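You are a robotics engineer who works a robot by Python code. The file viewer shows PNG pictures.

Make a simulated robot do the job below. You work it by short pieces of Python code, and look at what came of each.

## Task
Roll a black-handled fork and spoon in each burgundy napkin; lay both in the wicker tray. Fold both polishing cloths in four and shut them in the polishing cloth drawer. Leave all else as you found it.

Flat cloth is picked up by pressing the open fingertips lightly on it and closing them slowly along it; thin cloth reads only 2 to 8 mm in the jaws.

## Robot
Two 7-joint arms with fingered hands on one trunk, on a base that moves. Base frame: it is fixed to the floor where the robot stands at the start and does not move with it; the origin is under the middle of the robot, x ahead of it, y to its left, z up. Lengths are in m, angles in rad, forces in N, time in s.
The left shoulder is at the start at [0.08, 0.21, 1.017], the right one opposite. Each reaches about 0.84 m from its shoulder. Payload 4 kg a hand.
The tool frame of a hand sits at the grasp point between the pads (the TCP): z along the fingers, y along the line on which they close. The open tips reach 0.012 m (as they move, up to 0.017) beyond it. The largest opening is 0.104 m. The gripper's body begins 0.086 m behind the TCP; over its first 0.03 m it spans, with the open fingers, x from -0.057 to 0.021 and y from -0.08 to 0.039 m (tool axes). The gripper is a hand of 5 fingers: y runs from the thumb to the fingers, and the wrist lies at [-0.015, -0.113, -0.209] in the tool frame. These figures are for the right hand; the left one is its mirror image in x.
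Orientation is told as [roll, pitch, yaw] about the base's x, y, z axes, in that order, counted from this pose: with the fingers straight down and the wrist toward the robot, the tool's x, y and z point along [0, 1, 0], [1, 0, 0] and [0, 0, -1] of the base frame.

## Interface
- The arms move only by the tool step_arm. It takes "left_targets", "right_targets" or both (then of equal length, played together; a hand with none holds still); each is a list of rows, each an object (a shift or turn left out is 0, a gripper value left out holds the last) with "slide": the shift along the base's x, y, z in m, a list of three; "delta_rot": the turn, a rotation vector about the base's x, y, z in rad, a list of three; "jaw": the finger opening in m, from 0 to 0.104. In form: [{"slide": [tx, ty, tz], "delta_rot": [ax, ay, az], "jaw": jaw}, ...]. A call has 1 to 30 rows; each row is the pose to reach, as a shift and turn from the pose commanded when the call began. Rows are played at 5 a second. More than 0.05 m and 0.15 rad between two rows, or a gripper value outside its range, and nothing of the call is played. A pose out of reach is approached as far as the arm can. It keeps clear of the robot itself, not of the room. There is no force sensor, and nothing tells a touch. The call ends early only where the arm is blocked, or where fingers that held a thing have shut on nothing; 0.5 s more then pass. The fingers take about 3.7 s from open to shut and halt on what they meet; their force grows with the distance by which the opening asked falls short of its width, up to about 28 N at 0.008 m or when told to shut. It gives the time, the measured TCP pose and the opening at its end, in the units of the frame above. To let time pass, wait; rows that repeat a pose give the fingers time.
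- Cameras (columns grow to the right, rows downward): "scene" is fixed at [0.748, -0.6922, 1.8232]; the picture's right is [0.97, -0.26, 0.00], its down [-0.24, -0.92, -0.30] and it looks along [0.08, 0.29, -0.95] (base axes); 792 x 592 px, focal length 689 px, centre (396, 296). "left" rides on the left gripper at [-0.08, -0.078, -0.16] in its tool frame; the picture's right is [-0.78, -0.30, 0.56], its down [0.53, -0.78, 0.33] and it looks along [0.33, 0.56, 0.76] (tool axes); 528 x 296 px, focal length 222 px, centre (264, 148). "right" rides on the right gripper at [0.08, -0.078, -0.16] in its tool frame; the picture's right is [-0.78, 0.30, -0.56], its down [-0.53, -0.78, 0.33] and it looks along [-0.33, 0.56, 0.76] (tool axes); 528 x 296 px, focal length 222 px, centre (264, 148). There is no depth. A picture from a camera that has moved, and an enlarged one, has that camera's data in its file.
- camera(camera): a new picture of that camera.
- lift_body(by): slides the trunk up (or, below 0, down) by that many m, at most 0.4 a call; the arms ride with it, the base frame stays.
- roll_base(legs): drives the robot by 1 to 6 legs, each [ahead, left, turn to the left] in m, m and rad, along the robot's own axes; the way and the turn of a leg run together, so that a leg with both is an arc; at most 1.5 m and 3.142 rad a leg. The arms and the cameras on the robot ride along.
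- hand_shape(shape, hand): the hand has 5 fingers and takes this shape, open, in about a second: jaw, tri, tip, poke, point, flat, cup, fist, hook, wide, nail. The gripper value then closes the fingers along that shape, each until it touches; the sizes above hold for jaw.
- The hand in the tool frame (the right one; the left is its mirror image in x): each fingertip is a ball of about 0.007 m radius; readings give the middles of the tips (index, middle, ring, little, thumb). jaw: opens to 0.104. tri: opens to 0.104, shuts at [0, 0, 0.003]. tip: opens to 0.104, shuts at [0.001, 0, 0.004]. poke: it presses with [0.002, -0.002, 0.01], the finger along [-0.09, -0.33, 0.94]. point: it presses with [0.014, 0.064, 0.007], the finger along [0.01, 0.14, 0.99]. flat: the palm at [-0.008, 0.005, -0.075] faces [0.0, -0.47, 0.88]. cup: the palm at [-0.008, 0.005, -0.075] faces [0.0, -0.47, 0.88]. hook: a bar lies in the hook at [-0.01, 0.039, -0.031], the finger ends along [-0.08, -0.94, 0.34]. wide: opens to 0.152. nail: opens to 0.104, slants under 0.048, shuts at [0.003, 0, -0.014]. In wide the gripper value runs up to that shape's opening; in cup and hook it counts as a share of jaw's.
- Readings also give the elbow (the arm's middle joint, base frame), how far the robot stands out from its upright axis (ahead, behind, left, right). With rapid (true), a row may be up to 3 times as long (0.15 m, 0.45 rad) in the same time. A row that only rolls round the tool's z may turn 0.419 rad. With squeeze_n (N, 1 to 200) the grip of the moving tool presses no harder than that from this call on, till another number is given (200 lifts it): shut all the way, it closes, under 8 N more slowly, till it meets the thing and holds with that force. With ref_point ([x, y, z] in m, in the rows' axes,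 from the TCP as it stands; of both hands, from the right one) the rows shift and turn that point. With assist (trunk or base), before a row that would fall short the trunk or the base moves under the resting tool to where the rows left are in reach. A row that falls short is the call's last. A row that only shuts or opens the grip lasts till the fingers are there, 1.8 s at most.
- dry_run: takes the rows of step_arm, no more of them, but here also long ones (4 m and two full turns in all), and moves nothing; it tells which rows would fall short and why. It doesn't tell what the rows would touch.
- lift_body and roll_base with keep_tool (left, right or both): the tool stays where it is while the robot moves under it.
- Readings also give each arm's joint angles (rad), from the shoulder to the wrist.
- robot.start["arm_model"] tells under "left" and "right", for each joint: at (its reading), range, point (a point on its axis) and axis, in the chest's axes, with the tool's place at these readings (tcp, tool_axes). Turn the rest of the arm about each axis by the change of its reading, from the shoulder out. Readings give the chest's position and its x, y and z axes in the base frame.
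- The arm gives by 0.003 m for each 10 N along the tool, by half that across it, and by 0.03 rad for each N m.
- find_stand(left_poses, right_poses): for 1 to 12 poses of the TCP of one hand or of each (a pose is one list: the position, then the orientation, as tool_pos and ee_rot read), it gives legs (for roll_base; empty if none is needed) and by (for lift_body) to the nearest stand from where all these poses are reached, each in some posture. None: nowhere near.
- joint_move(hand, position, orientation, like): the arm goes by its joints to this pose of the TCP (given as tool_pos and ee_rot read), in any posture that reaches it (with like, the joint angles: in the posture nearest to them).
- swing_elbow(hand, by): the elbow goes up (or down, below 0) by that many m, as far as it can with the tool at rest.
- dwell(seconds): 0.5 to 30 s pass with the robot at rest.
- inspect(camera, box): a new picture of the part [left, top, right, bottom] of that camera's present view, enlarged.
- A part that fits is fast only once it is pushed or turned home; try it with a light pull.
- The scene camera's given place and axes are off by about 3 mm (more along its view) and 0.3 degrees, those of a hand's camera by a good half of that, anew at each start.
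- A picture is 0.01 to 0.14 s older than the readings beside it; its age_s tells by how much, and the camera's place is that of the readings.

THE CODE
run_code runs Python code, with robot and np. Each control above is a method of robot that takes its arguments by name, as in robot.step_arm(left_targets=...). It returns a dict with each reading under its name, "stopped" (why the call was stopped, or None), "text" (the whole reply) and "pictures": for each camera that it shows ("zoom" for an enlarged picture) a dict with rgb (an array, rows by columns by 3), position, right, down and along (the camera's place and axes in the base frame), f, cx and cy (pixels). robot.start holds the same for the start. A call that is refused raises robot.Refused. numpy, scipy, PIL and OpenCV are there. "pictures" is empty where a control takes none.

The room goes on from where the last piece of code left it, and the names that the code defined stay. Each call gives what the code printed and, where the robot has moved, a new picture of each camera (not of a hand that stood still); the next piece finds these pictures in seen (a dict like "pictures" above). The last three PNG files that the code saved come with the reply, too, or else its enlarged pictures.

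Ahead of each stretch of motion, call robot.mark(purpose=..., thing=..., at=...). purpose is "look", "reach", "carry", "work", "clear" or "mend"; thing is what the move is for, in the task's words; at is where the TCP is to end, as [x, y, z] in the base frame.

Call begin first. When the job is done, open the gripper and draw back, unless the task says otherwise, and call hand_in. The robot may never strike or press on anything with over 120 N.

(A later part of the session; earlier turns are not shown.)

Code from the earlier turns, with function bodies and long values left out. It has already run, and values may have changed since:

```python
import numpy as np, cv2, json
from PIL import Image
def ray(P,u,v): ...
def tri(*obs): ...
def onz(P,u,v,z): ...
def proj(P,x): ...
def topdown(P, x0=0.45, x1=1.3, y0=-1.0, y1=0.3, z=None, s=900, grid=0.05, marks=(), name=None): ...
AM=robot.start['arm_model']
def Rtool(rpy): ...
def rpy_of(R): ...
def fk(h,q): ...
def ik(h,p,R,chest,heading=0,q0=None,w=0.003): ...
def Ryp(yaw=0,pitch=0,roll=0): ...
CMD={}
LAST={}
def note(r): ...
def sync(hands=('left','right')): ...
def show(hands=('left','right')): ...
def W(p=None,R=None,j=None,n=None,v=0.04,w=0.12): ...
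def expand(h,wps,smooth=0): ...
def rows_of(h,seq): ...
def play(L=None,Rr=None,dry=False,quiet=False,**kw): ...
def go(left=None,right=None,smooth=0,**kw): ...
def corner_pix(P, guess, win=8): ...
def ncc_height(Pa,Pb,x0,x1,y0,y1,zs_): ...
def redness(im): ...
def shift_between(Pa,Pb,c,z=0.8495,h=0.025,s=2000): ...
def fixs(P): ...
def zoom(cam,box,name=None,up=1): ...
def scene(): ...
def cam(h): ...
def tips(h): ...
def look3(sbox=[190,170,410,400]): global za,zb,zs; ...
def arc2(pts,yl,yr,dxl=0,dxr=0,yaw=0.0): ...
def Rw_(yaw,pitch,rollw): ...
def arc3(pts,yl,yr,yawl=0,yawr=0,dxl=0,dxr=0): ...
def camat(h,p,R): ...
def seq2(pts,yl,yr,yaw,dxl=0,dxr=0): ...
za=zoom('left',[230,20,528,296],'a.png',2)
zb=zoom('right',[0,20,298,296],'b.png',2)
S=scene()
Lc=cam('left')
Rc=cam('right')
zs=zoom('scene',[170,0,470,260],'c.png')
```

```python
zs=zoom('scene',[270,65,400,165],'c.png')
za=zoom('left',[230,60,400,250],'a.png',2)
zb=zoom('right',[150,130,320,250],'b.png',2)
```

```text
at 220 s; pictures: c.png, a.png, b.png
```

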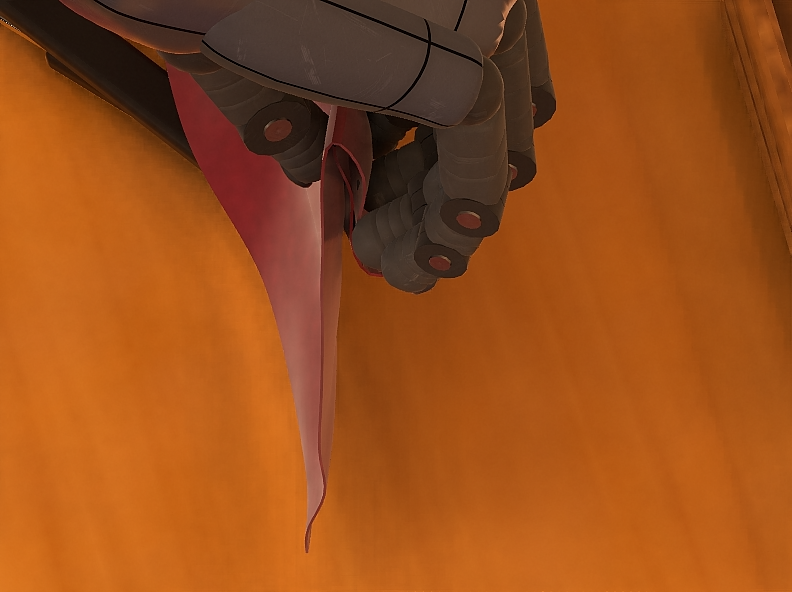

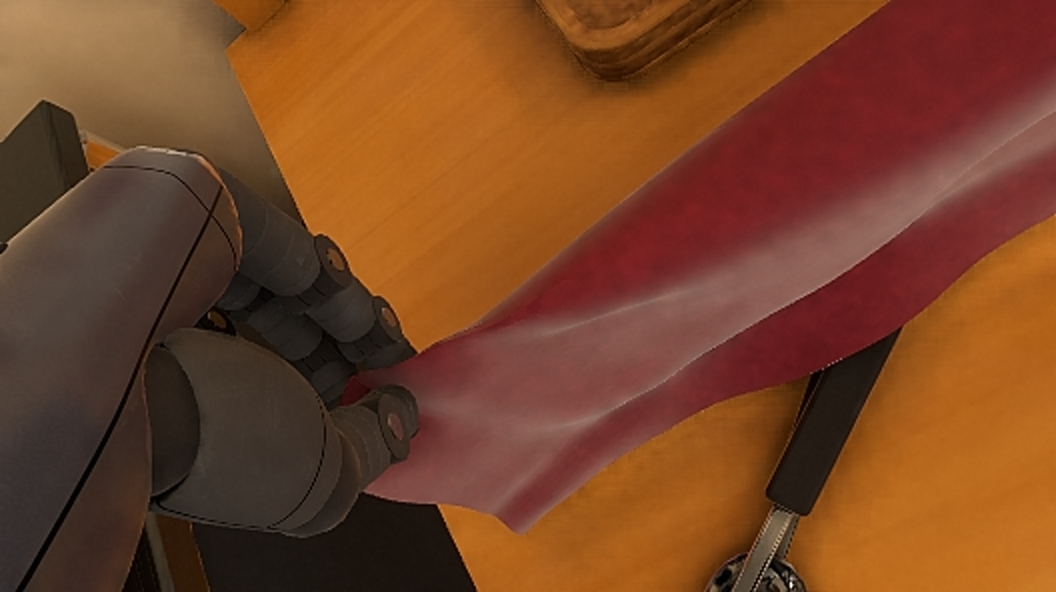

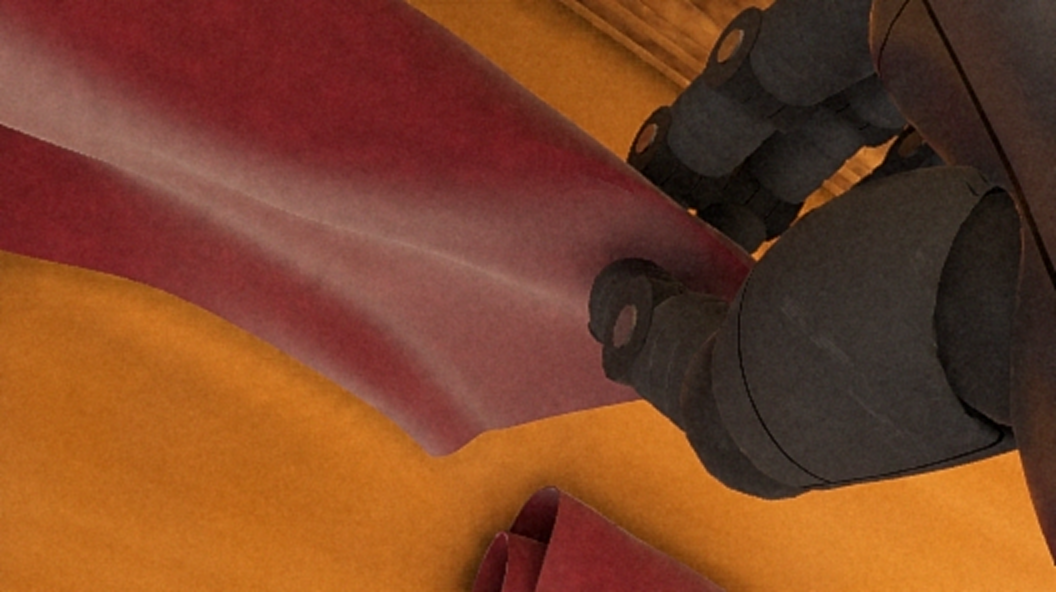

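```python
robot.mark(purpose="mend",thing="burgundy napkin 2",at=[0.885,-0.11,0.877])
pts=[(0.778,0.997,0.06,1),(0.778,0.985,0.02,1),(0.792,0.968,-0.03,1),(0.822,0.944,-0.08,1),(0.852,0.915,-0.13,1),(0.873,0.892,-0.17,1),(0.884,0.877,-0.2,1)]
Lw,Rw=arc3(pts,0.125,-0.114,0.0,0.0,-0.004,0.0)
go(Lw,Rw,dry=True)
go(Lw,Rw)
robot.mark(purpose="clear",thing="burgundy napkin 2",at=[0.85,-0.114,1.0])
Lw,Rw=seq2([(0.884,0.879,-0.2,0.03,4),(0.884,0.915,-0.2,0.034,2),(0.86,0.97,-0.1,0.04,2),(0.83,1.0,0,0.05,1)],0.125,-0.114,0.0,-0.004,0)
go(Lw,Rw)
zs=zoom('scene',[200,0,460,195],'c.png')
Image.fromarray(np.vstack([cam('left')['rgb'],cam('right')['rgb']])).resize((1056,1184),Image.BICUBIC).save('h.png')
```

```text
every row is in reach
left fingertips at the last pose, as now bent (base frame): [[0.89, 0.119, 0.874], [0.889, 0.136, 0.875], [0.884, 0.152, 0.877], [0.884, 0.167, 0.89], [0.877, 0.125, 0.875]]
right fingertips at the last pose, as now bent (base frame): [[0.896, -0.108, 0.875], [0.897, -0.126, 0.876], [0.892, -0.141, 0.878], [0.891, -0.157, 0.89], [0.882, -0.113, 0.876]]
t 221.9 stopped None
left [0.8806 0.125  0.8758] [ 0.002 -0.199 -0.003] gap 0.0036 err mm [ 0.6  0.  -1.2] elbow [0.487, 0.306, 1.14]
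right [ 0.8851 -0.1146  0.8758] [ 0.002 -0.201 -0.005] gap 0.0086 err mm [ 1.1 -0.6 -1.2] elbow [0.501, -0.322, 1.095]
t 225.7 stopped None
left [0.8259 0.1253 0.9998] [-0.003  0.003  0.002] gap 0.0486 err mm [-0.1  0.3 -0.2] elbow [0.496, 0.352, 1.205]
right [ 0.8311 -0.1144  0.9999] [0.004 0.002 0.   ] gap 0.049 err mm [ 1.1 -0.4 -0.1] elbow [0.5231, -0.346, 1.125]
at 226 s; pictures: scene, right, left, c.png, h.png
```

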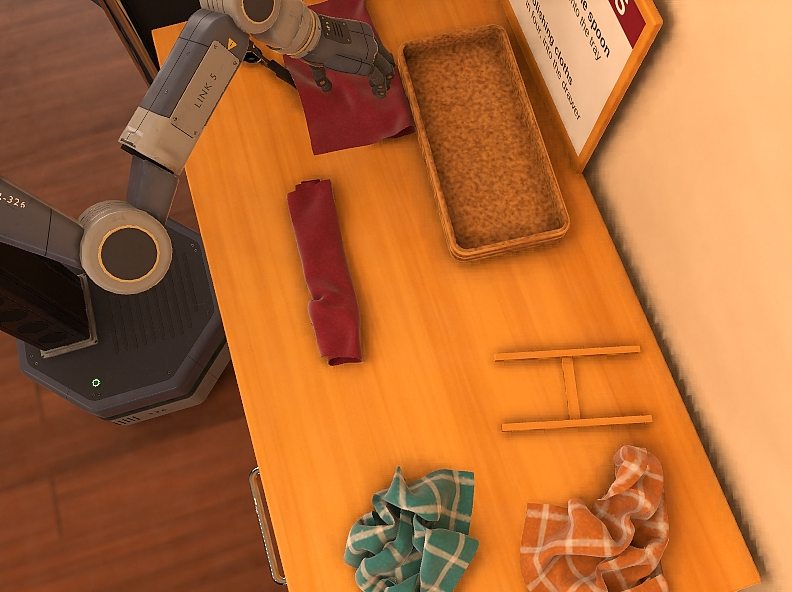

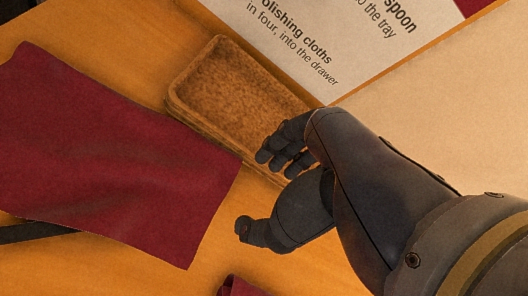

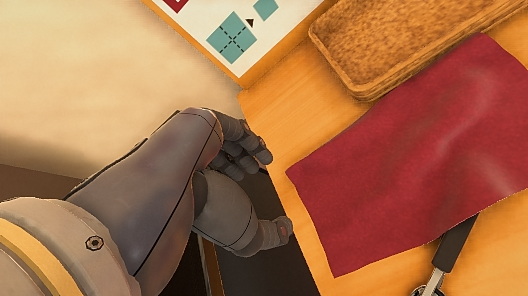

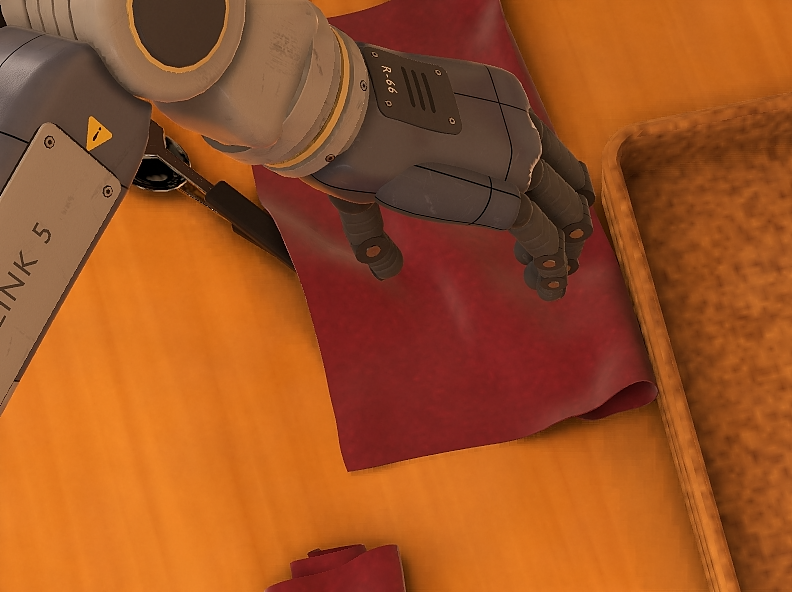

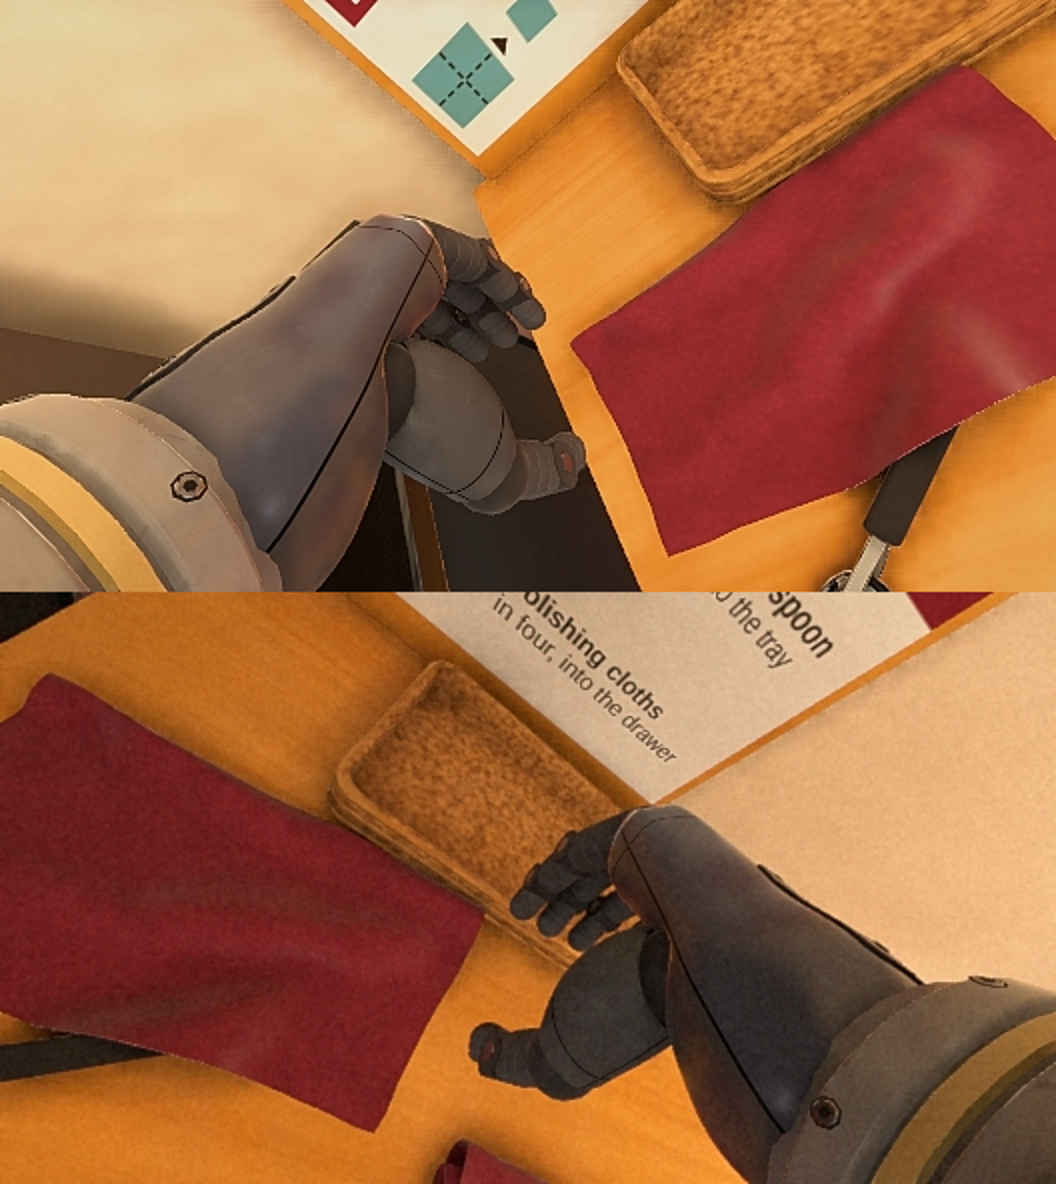

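```python
za=zoom('left',[265,150,425,296],'a.png',2)
Lc=cam('left');Rc=cam('right');S=scene()
i1=topdown(Lc,0.62,0.98,-0.2,0.22,z=0.852,s=1500);i2=topdown(Rc,0.62,0.98,-0.2,0.22,z=0.852,s=1500)
Image.fromarray(np.hstack([i1,i2])).save('t.png')
topdown(S,0.55,1.2,-0.55,0.2,z=0.86,s=1400,name='u.png');
```

```text
at 226 s; pictures: a.png, t.png, u.png
```

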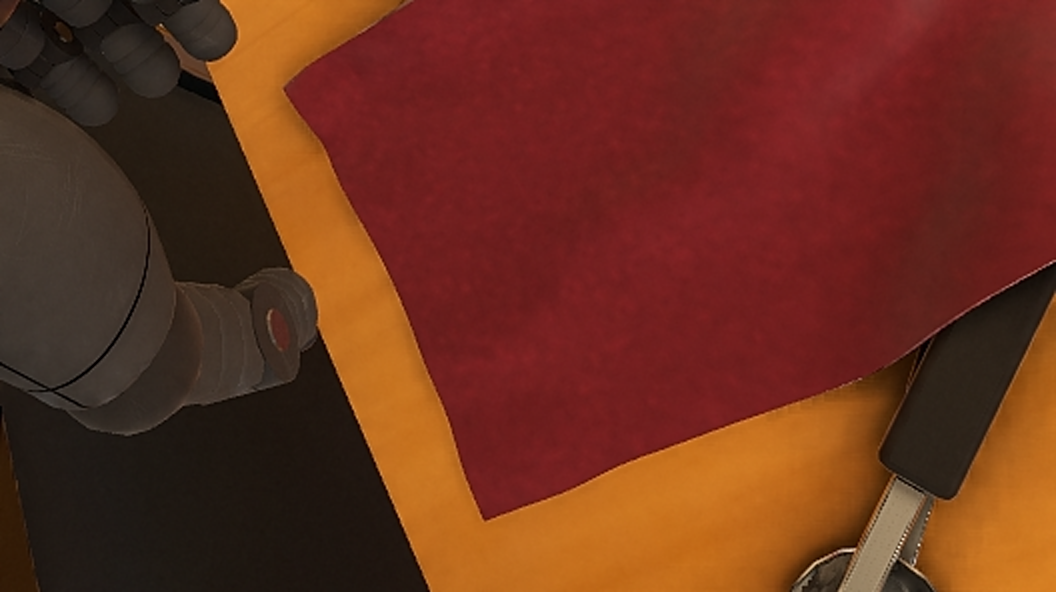

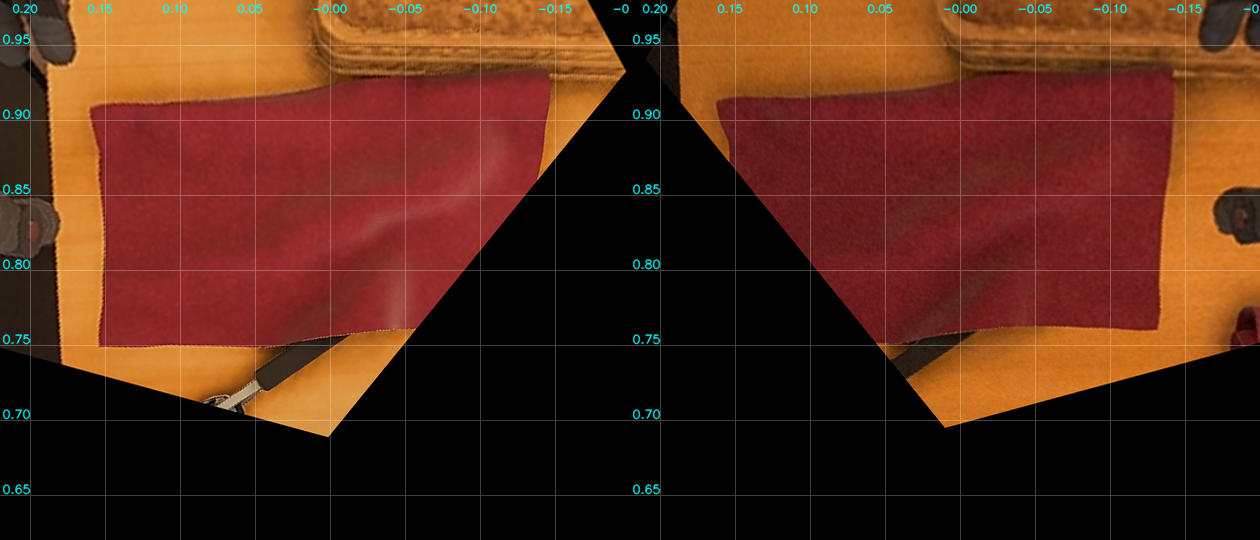

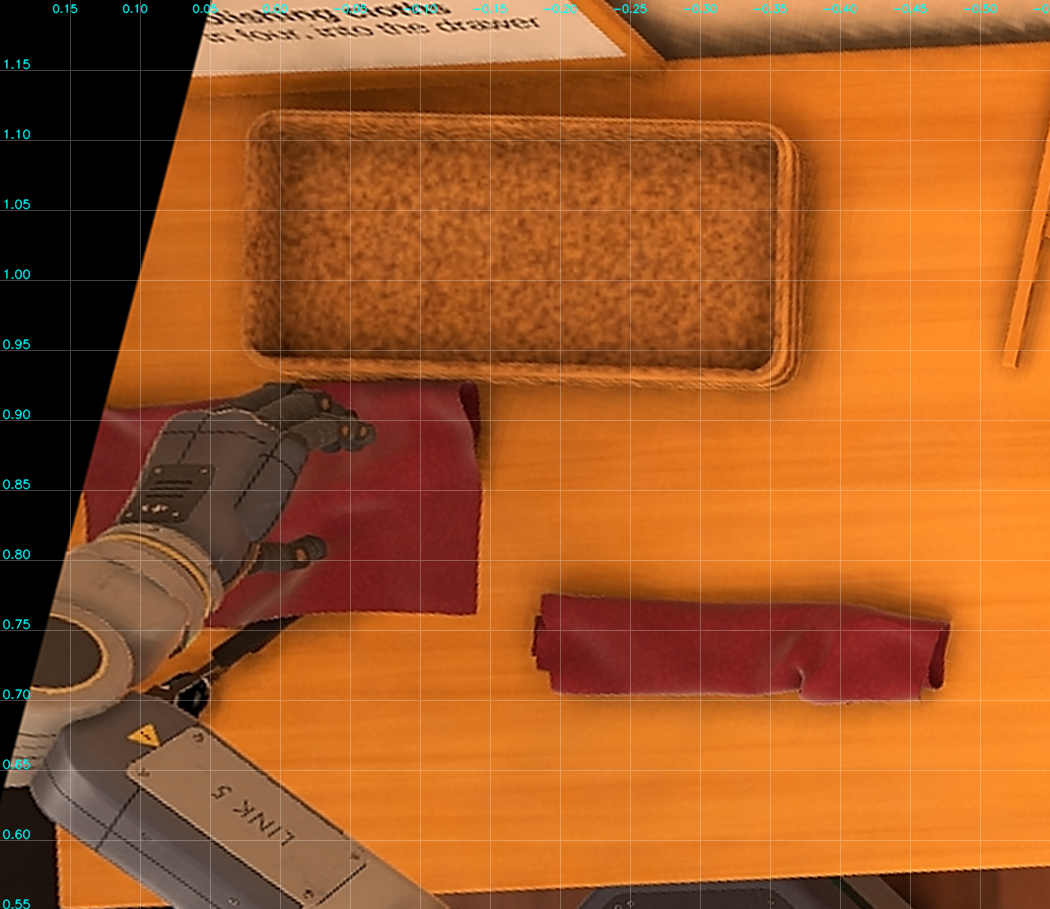

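```python
print({k:LAST[k] for k in LAST if k not in('text',) and ('chest' in k or 'base' in k or 'joint' in k or 'stand' in k or 'out' in k)})
topdown(S,0.88,1.18,-0.42,0.05,z=0.888,s=2000,name='u.png');
LP=[[0.738,-0.215,0.862,0,0,0],[1.07,-0.07,0.93,0,-0.15,0],[1.05,-0.07,0.875,0,-0.15,0]]
RP=[[0.735,-0.44,0.862,0,0,0],[1.07,-0.295,0.93,0,-0.15,0],[1.05,-0.295,0.875,0,-0.15,0]]
print(robot.find_stand(left_poses=LP,right_poses=RP)['text'])
zb=zoom('right',[180,240,300,296],'b.png',2)
zs=zoom('scene',[260,160,400,380],'c.png')
```

```text
{'left_joint angles': [0.646, 1.192, -1.513, 1.414, 0.728, -1.096, 0.836], 'right_joint angles': [0.346, 0.909, -1.087, 1.374, 0.347, -1.349, 0.794], 'stands out': [0.68, 0.27, 0.47, 0.38], 'chest position': [0.2246, -0.0515, 1.3167], 'chest axes': [[0.9993, 0.037, -0.003], [-0.037, 0.9993, -0.0004], [0.003, 0.0005, 1.0]], "left joints allow a turn about the tool's z of": [1.92, -1.92], "right joints allow a turn about the tool's z of": [1.745, -1.92]}
legs: [[0.225, -0.15, 0.0]]
by: 0.0
at 226 s; pictures: scene, u.png, b.png, c.png
```

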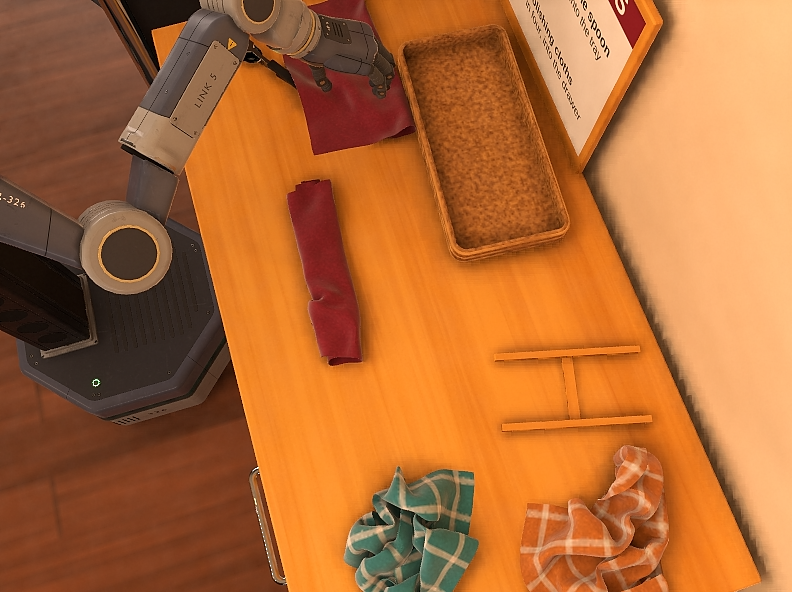

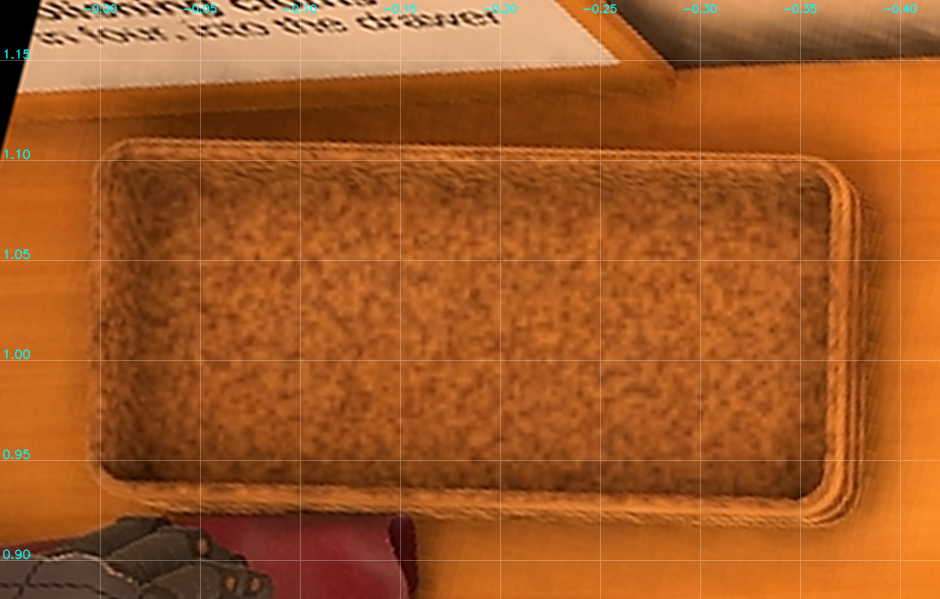

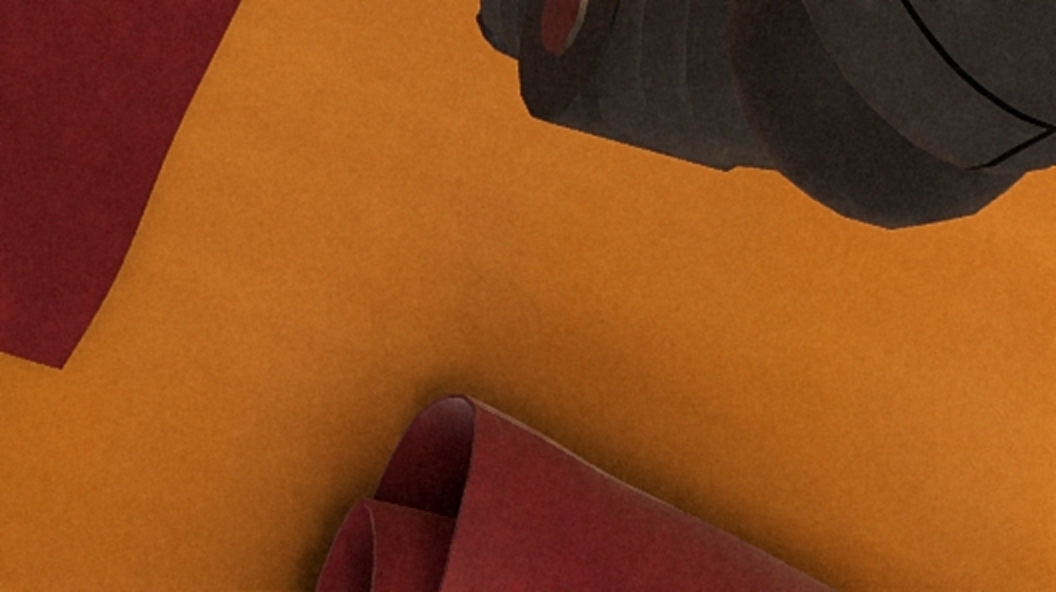

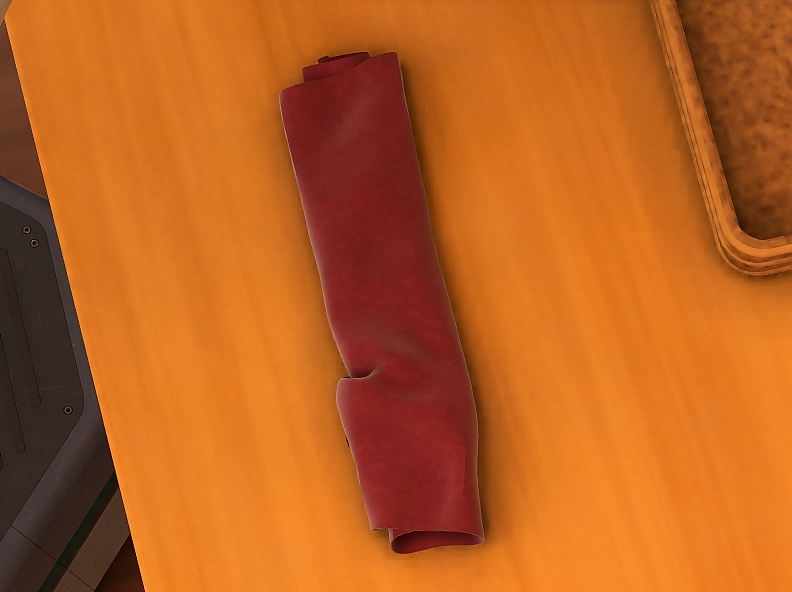

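```python
z1=zoom('scene',[295,285,385,375],'a.png')
z2=zoom('scene',[275,165,355,225],'b.png')
def chk(base,head,zc,poses):
    ch=np.array([base[0]+0.005,base[1],zc])
    for h,ps in poses.items():
        q=np.array(LAST[h+'_joint angles'])
        for p,R in ps:
            q,e,pts=ik(h,p,R,ch,head,q)
            lo,hi=np.array(AM[h]['range']).T
            print(h,np.round(p,3),'err %.4f'%e,'margin %.2f'%np.min(np.minimum(q-lo,hi-q)),np.round(q,2),'elbow',pts[3].round(2))
for b in [(0.38,-0.22),(0.42,-0.22)]:
    print(b)
    chk(b,0.037,1.317,{'left':[((0.738,-0.215,0.862),Ryp(0,0)),((1.07,-0.07,0.93),Ryp(0,-0.15)),((1.05,-0.07,0.875),Ryp(0,-0.15))],'right':[((0.735,-0.44,0.862),Ryp(0,0)),((1.07,-0.295,0.93),Ryp(0,-0.15)),((1.05,-0.295,0.875),Ryp(0,-0.15))]})
```

```text
(0.38, -0.22)
left [ 0.738 -0.215  0.862] err 0.0001 margin 0.56 [ 0.45  0.66 -1.97  1.74 -0.04 -1.45  1.58] elbow [0.62 0.1  1.09]
left [ 1.07 -0.07  0.93] err 0.0001 margin 0.93 [ 0.38  1.14 -1.61  0.97  0.57 -0.72  0.98] elbow [0.7  0.12 1.19]
left [ 1.05  -0.07   0.875] err 0.0000 margin 0.89 [ 0.39  1.03 -1.64  0.93  0.42 -0.64  1.07] elbow [0.68 0.12 1.16]
right [ 0.735 -0.44   0.862] err 0.0001 margin 0.57 [ 0.37 -0.45 -0.08  2.    0.15 -0.94 -0.32] elbow [ 0.33 -0.38  1.06]
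right [ 1.07  -0.295  0.93 ] err 0.0001 margin 0.95 [-0.14  0.68 -0.13  0.99 -0.18 -0.91  0.37] elbow [ 0.64 -0.4   1.07]
right [ 1.05  -0.295  0.875] err 0.0000 margin 0.91 [-0.15  0.59 -0.14  0.94 -0.22 -0.78  0.43] elbow [ 0.62 -0.4   1.06]
(0.42, -0.22)
left [ 0.738 -0.215  0.862] err 0.0001 margin 0.48 [ 0.46  0.64 -2.08  1.81 -0.09 -1.53  1.67] elbow [0.65 0.1  1.08]
left [ 1.07 -0.07  0.93] err 0.0001 margin 0.85 [ 0.5   1.15 -1.72  1.18  0.49 -0.79  1.13] elbow [0.72 0.15 1.2 ]
left [ 1.05  -0.07   0.875] err 0.0000 margin 0.81 [ 0.51  1.03 -1.76  1.13  0.33 -0.72  1.21] elbow [0.71 0.15 1.17]
right [ 0.735 -0.44   0.862] err 0.0002 margin 0.50 [ 0.21 -0.6   0.04  2.07  0.2  -0.84 -0.28] elbow [ 0.33 -0.39  1.08]
right [ 1.07  -0.295  0.93 ] err 0.0001 margin 1.03 [-0.2   0.54 -0.05  1.19 -0.22 -0.98  0.34] elbow [ 0.65 -0.39  1.05]
right [ 1.05  -0.295  0.875] err 0.0000 margin 1.11 [-0.21  0.45 -0.06  1.14 -0.26 -0.84  0.41] elbow [ 0.62 -0.4   1.04]
at 226 s; pictures: a.png, b.png
```

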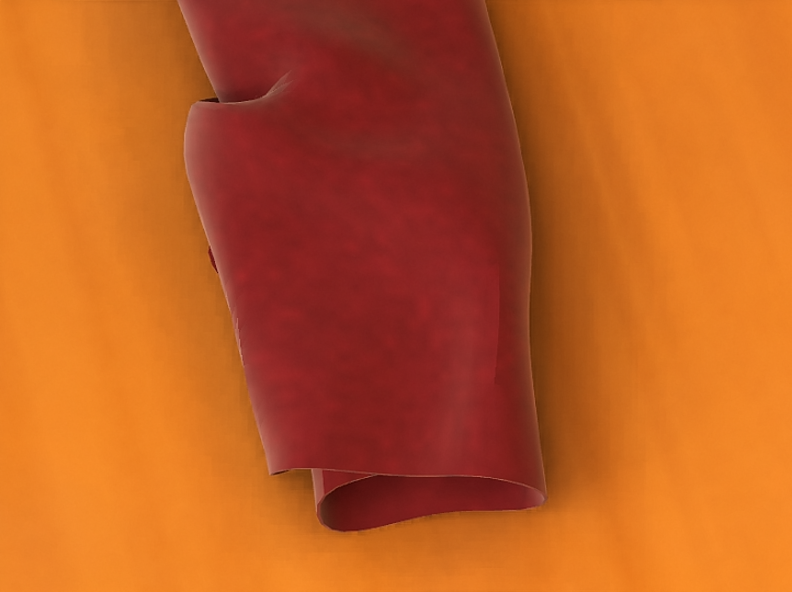

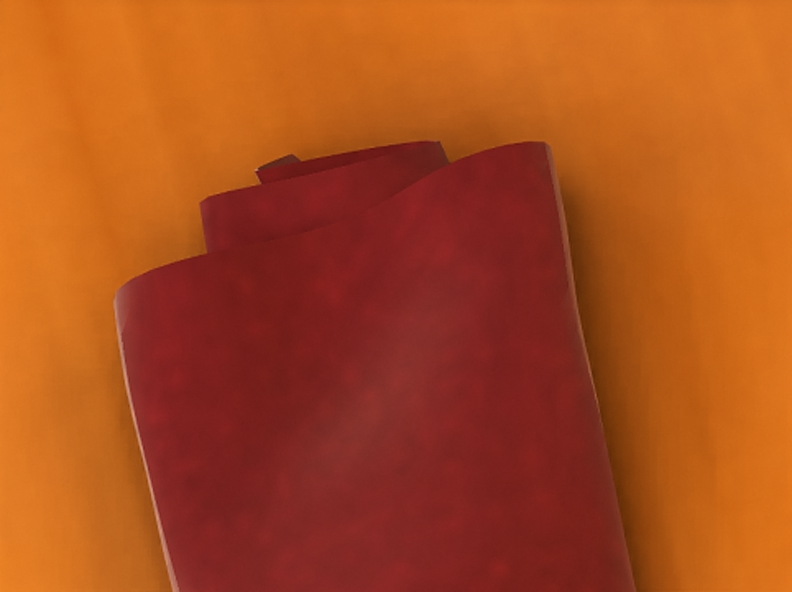

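```python
robot.mark(purpose="reach",thing="rolled burgundy napkin 1",at=[0.735,-0.44,0.862])
r=note(robot.roll_base(legs=[[0.1736,-0.1765,0]],keep_tool='both'));sync();print(r['text'][:1500])
CMD['left']['j']=0.05;CMD['right']['j']=0.05
Lw=[W((0.76,-0.15,0.96),Ryp(0,0),0.08,n=8),W((0.739,-0.213,0.915),Ryp(-0.0,0),0.085,n=3)]
Rw=[W((0.755,-0.385,0.96),Ryp(0,0),0.08,n=8),W((0.731,-0.441,0.915),Ryp(-0.0,0),0.085,n=3)]
go(Lw,Rw,smooth=1,dry=True)
```

```text
time: 231.4
left_tool_pos: [0.8238, 0.1256, 0.9997]
left_ee_rot: [-0.003, 0.003, 0.0]
left_finger_gap: 0.0486
left_shape: jaw
left_fingertips: [[-0.0055, 0.0318, 0.0038], [0.0113, 0.0318, 0.0035], [0.0282, 0.0324, 0.0001], [0.043, 0.0347, -0.0124], [-0.0009, -0.0327, 0.0034]]
left_joint angles: [1.576, 1.208, -1.777, 1.962, 0.869, -0.944, 0.497]
left_elbow: [0.439, 0.273, 1.215]
right_tool_pos: [0.8284, -0.1134, 0.9994]
right_ee_rot: [0.002, 0.002, -0.003]
right_finger_gap: 0.049
right_shape: jaw
right_fingertips: [[0.0056, 0.032, 0.0045], [-0.0104, 0.0326, 0.0035], [-0.028, 0.0323, 0.0], [-0.0427, 0.0344, -0.0126], [0.0002, -0.0328, 0.0023]]
right_joint angles: [-0.126, 0.817, -1.175, 1.595, 0.126, -1.752, 1.311]
right_elbow: [0.698, -0.412, 1.107]
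trunk travel left (down, up): [-0.693, 0.147]
robot x, y, heading: [0.3965, -0.2196, 0.033]
stands out: [0.5, 0.27, 0.57, 0.28]
chest position: [0.4002, -0.2192, 1.3175]
chest axes: [[0.9994, 0.0351, -0.0022], [-0.0351, 0.9994, -0.0013], [0.0021, 0.0014, 1.0]]
every row is in reach
left fingertips at the last pose, as now bent (base frame): [[0.771, -0.22, 0.911], [0.771, -0.203, 0.911], [0.771, -0.186, 0.915], [0.774, -0.171, 0.927], [0.707, -0.214, 0.912]]
right fingertips at the last pose, as now bent (base frame): [[0.763, -0.436, 0.911], [0.763, -0.453, 0.911], [0.763, -0.47, 0.915], [0.765, -0.485, 0.927], [0.698, -0.442, 0.912]]
at 231 s; pictures: scene
```

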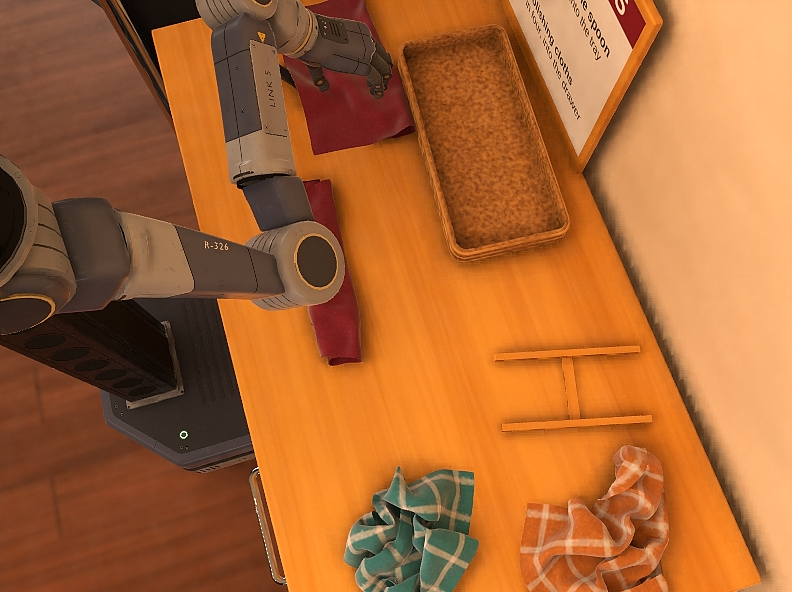

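```python
go(Lw,Rw,smooth=1)
Lc=cam('left');Rc=cam('right')
Image.fromarray(np.vstack([Lc['rgb'],Rc['rgb']])).resize((1056,1184),Image.BICUBIC).save('h.png')
i1=topdown(Lc,0.65,0.85,-0.52,-0.12,z=0.862,s=2000);i2=topdown(Rc,0.65,0.85,-0.52,-0.12,z=0.862,s=2000)
Image.fromarray(np.vstack([i1,i2])).save('t.png')
print(tips('left'),tips('right'))
```

```text
t 234.8 stopped None
left [ 0.7387 -0.2139  0.9153] [-0.002  0.003 -0.002] gap 0.0842 err mm [-0.3 -0.9  0.3] elbow [0.568, 0.088, 1.051]
right [ 0.7316 -0.4414  0.9154] [ 0.002  0.    -0.003] gap 0.0841 err mm [ 0.6 -0.4  0.4] elbow [0.464, -0.704, 1.2]
[[ 0.7892 -0.2203  0.9111]
 [ 0.7888 -0.2017  0.9109]
 [ 0.7887 -0.1859  0.9144]
 [ 0.7875 -0.1722  0.9302]
 [ 0.6877 -0.214   0.9126]] [[ 0.7813 -0.4351  0.9111]
 [ 0.7815 -0.4524  0.9124]
 [ 0.7806 -0.4697  0.9156]
 [ 0.7804 -0.4837  0.9308]
 [ 0.6816 -0.4426  0.9126]]
at 235 s; pictures: scene, right, left, h.png, t.png
```

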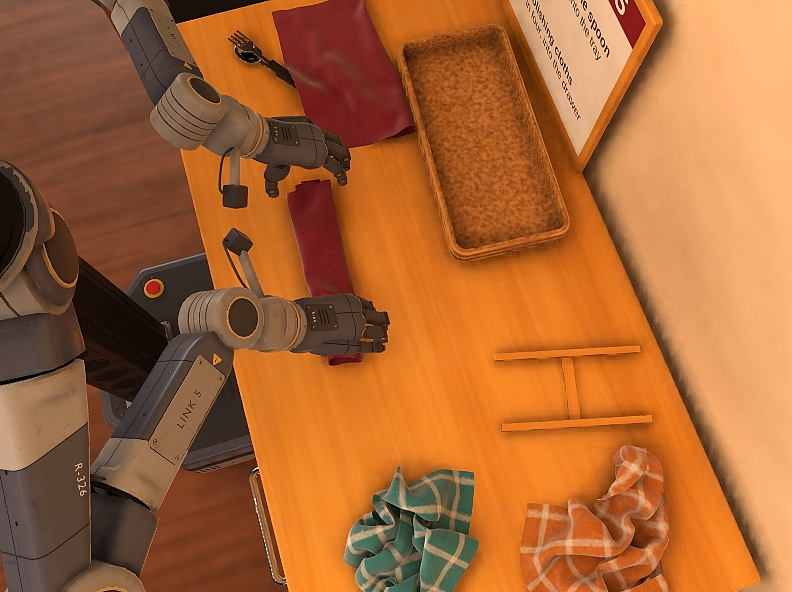

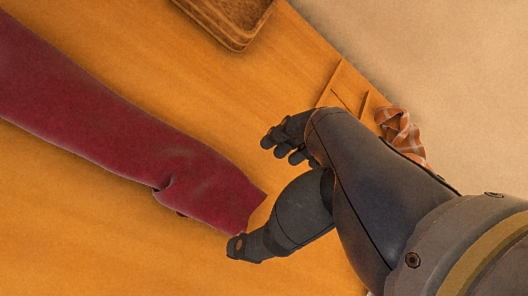

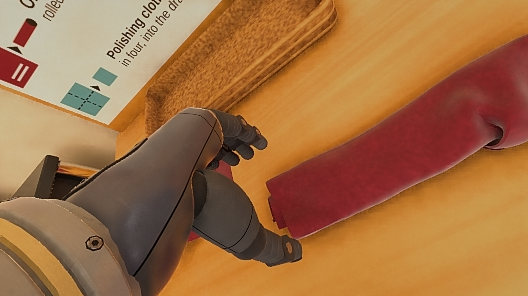

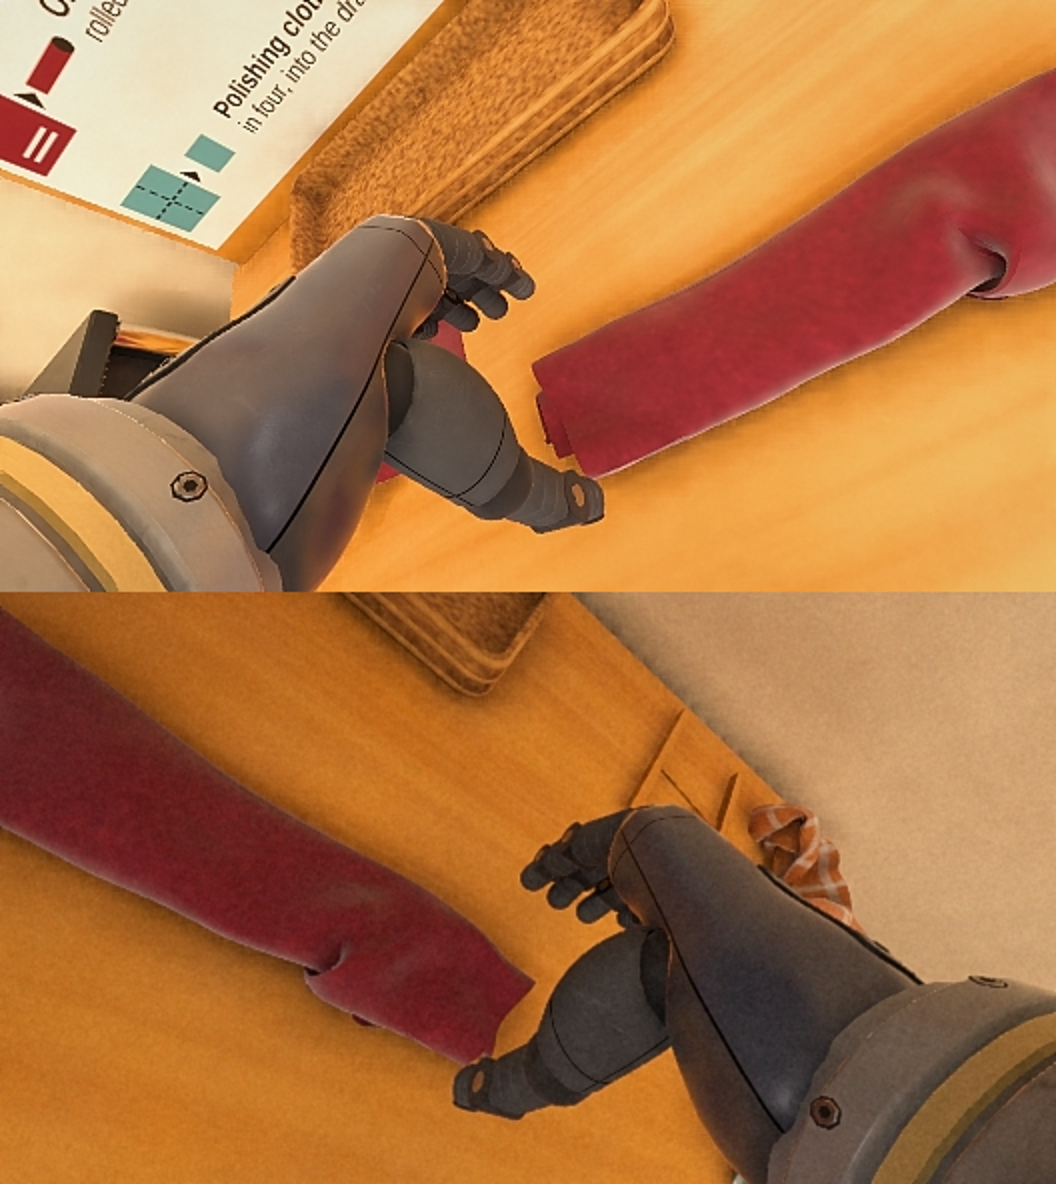

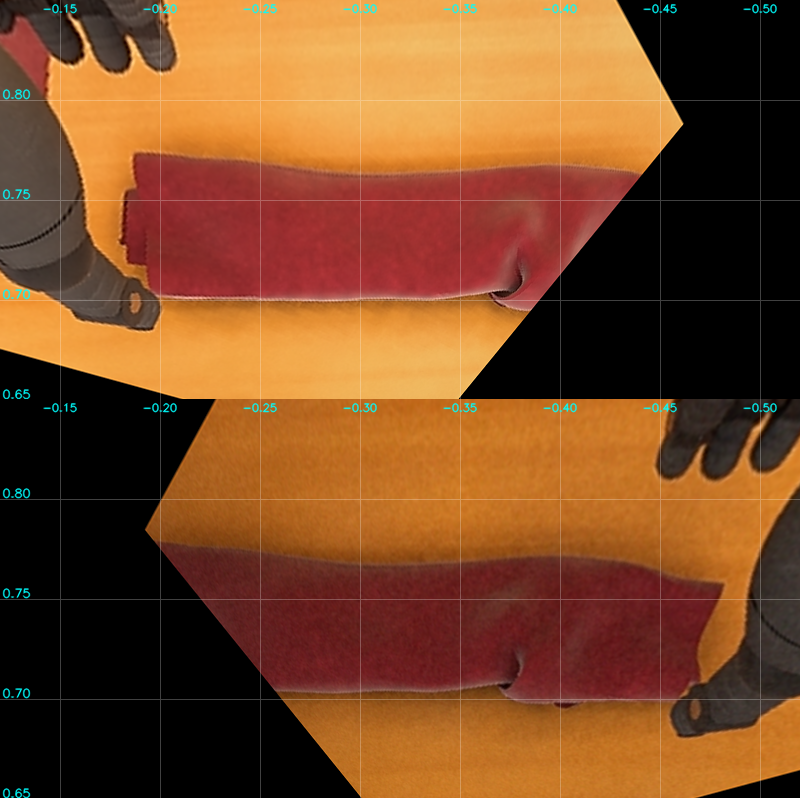

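```python
robot.mark(purpose="reach",thing="rolled burgundy napkin 1",at=[0.731,-0.44,0.862])
Lw=[W((0.738,-0.215,0.875),n=1),W((0.738,-0.215,0.8625),n=2),W(j=0.0,n=15),W(n=2)]
Rw=[W((0.731,-0.440,0.875),n=1),W((0.731,-0.440,0.8625),n=2),W(j=0.0,n=15),W(n=2)]
go(Lw,Rw,squeeze_n=14)
look3([250,150,420,390])
```

```text
t 241.7 stopped None
left [ 0.7378 -0.2158  0.8632] [-0.003  0.003 -0.002] gap 0.0095 err mm [-0.2 -0.8  0.7] elbow [0.563, 0.094, 1.05]
right [ 0.7308 -0.4407  0.8631] [ 0.002 -0.002 -0.004] gap 0.0124 err mm [-0.2 -0.7  0.6] elbow [0.473, -0.696, 1.182]
at 242 s; pictures: scene, right, left, a.png, b.png, c.png
```

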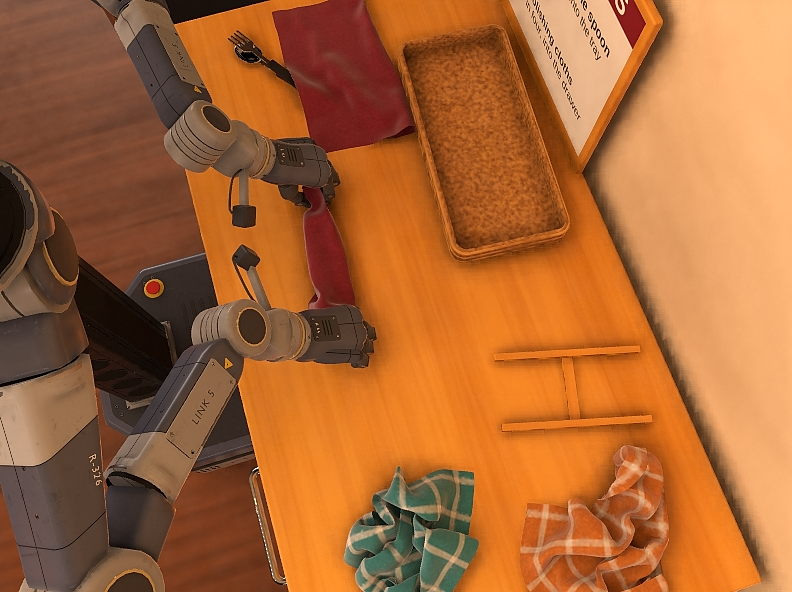

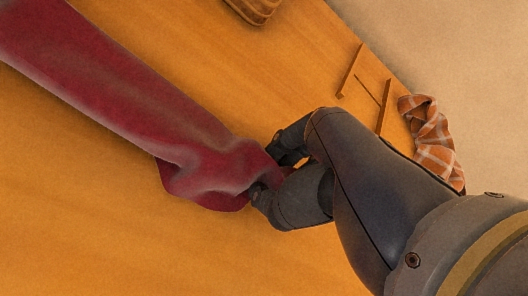

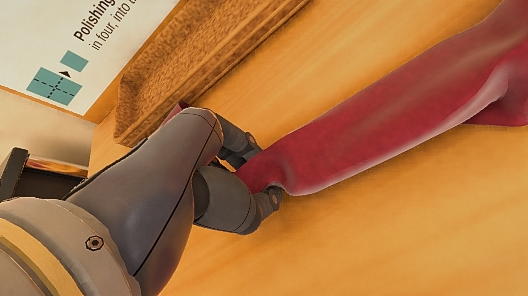

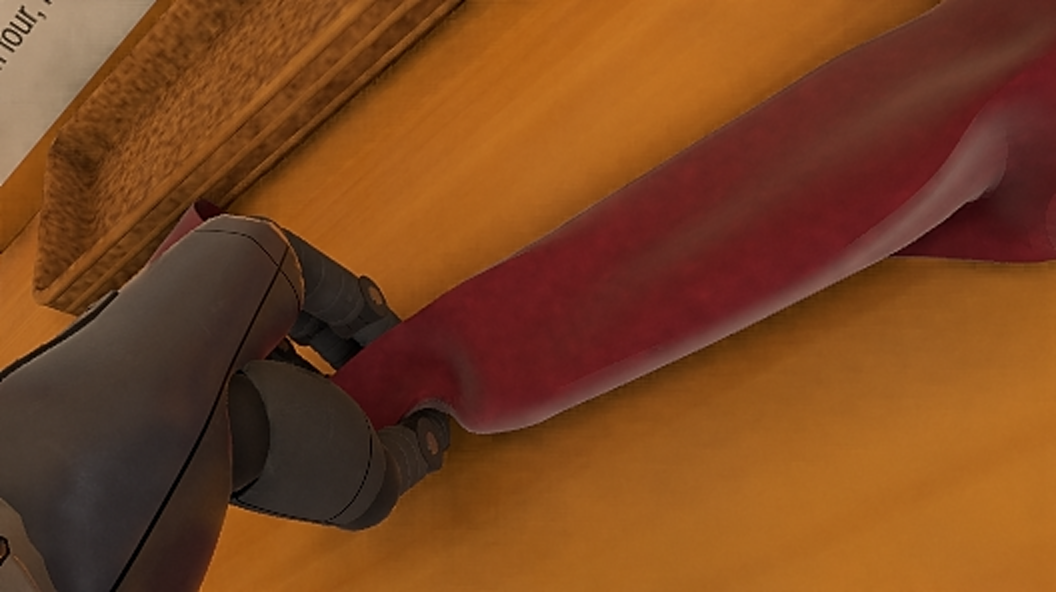

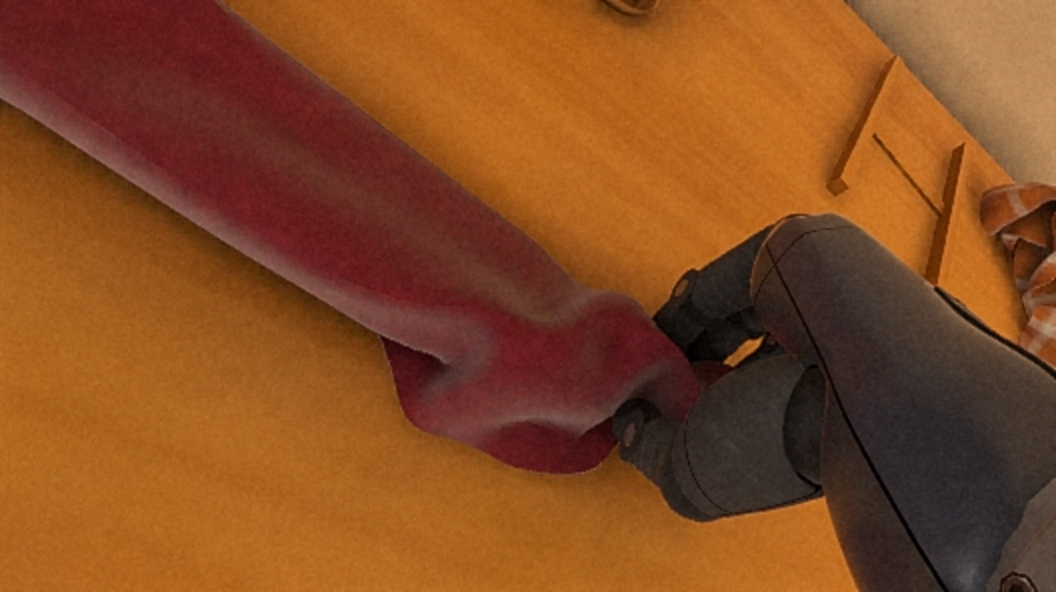

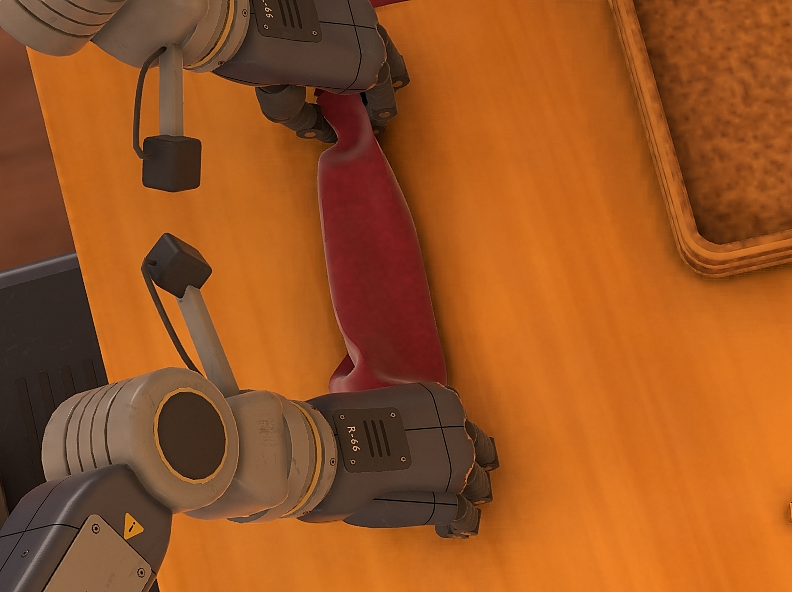

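```python
robot.mark(purpose="carry",thing="rolled burgundy napkin 1 to the wicker tray",at=[1.043,-0.299,0.873])
P=[(0.745,0.0,0.878,0),(0.768,0.005,0.907,0),(0.80,0.018,0.933,-0.01),(0.838,0.038,0.95,-0.02),(0.878,0.06,0.956,-0.04),(0.918,0.083,0.957,-0.05),(0.958,0.105,0.957,-0.06),(0.998,0.123,0.955,-0.08),(1.036,0.136,0.95,-0.09),(1.064,0.143,0.937,-0.1),(1.069,0.143,0.917,-0.1),(1.06,0.143,0.897,-0.08),(1.05,0.143,0.882,-0.05),(1.044,0.143,0.873,-0.03)]
Lw=[W((x+0.003,-0.213+dy,z),Ryp(0,p),n=1) for x,dy,z,p in P]
Rw=[W((x-0.003,-0.442+dy,z),Ryp(0,p),n=1) for x,dy,z,p in P]
go(Lw,Rw,dry=True)
go(Lw,Rw)
look3([370,20,600,280])
```

```text
every row is in reach
left fingertips at the last pose, as now bent (base frame): [[1.059, -0.077, 0.869], [1.059, -0.06, 0.87], [1.055, -0.043, 0.872], [1.056, -0.028, 0.885], [1.042, -0.073, 0.872]]
right fingertips at the last pose, as now bent (base frame): [[1.055, -0.295, 0.87], [1.055, -0.312, 0.87], [1.051, -0.328, 0.873], [1.052, -0.343, 0.885], [1.039, -0.3, 0.873]]
t 245.0 stopped None
left [ 1.0469 -0.0699  0.8737] [-0.002 -0.03  -0.003] gap 0.0094 err mm [-0.1  0.1  0.7] elbow [0.67, 0.101, 1.121]
right [ 1.041  -0.2984  0.8724] [ 0.002 -0.031 -0.003] gap 0.0122 err mm [-0.   0.6 -0.6] elbow [0.727, -0.528, 1.171]
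at 245 s; pictures: scene, right, left, a.png, b.png, c.png
```

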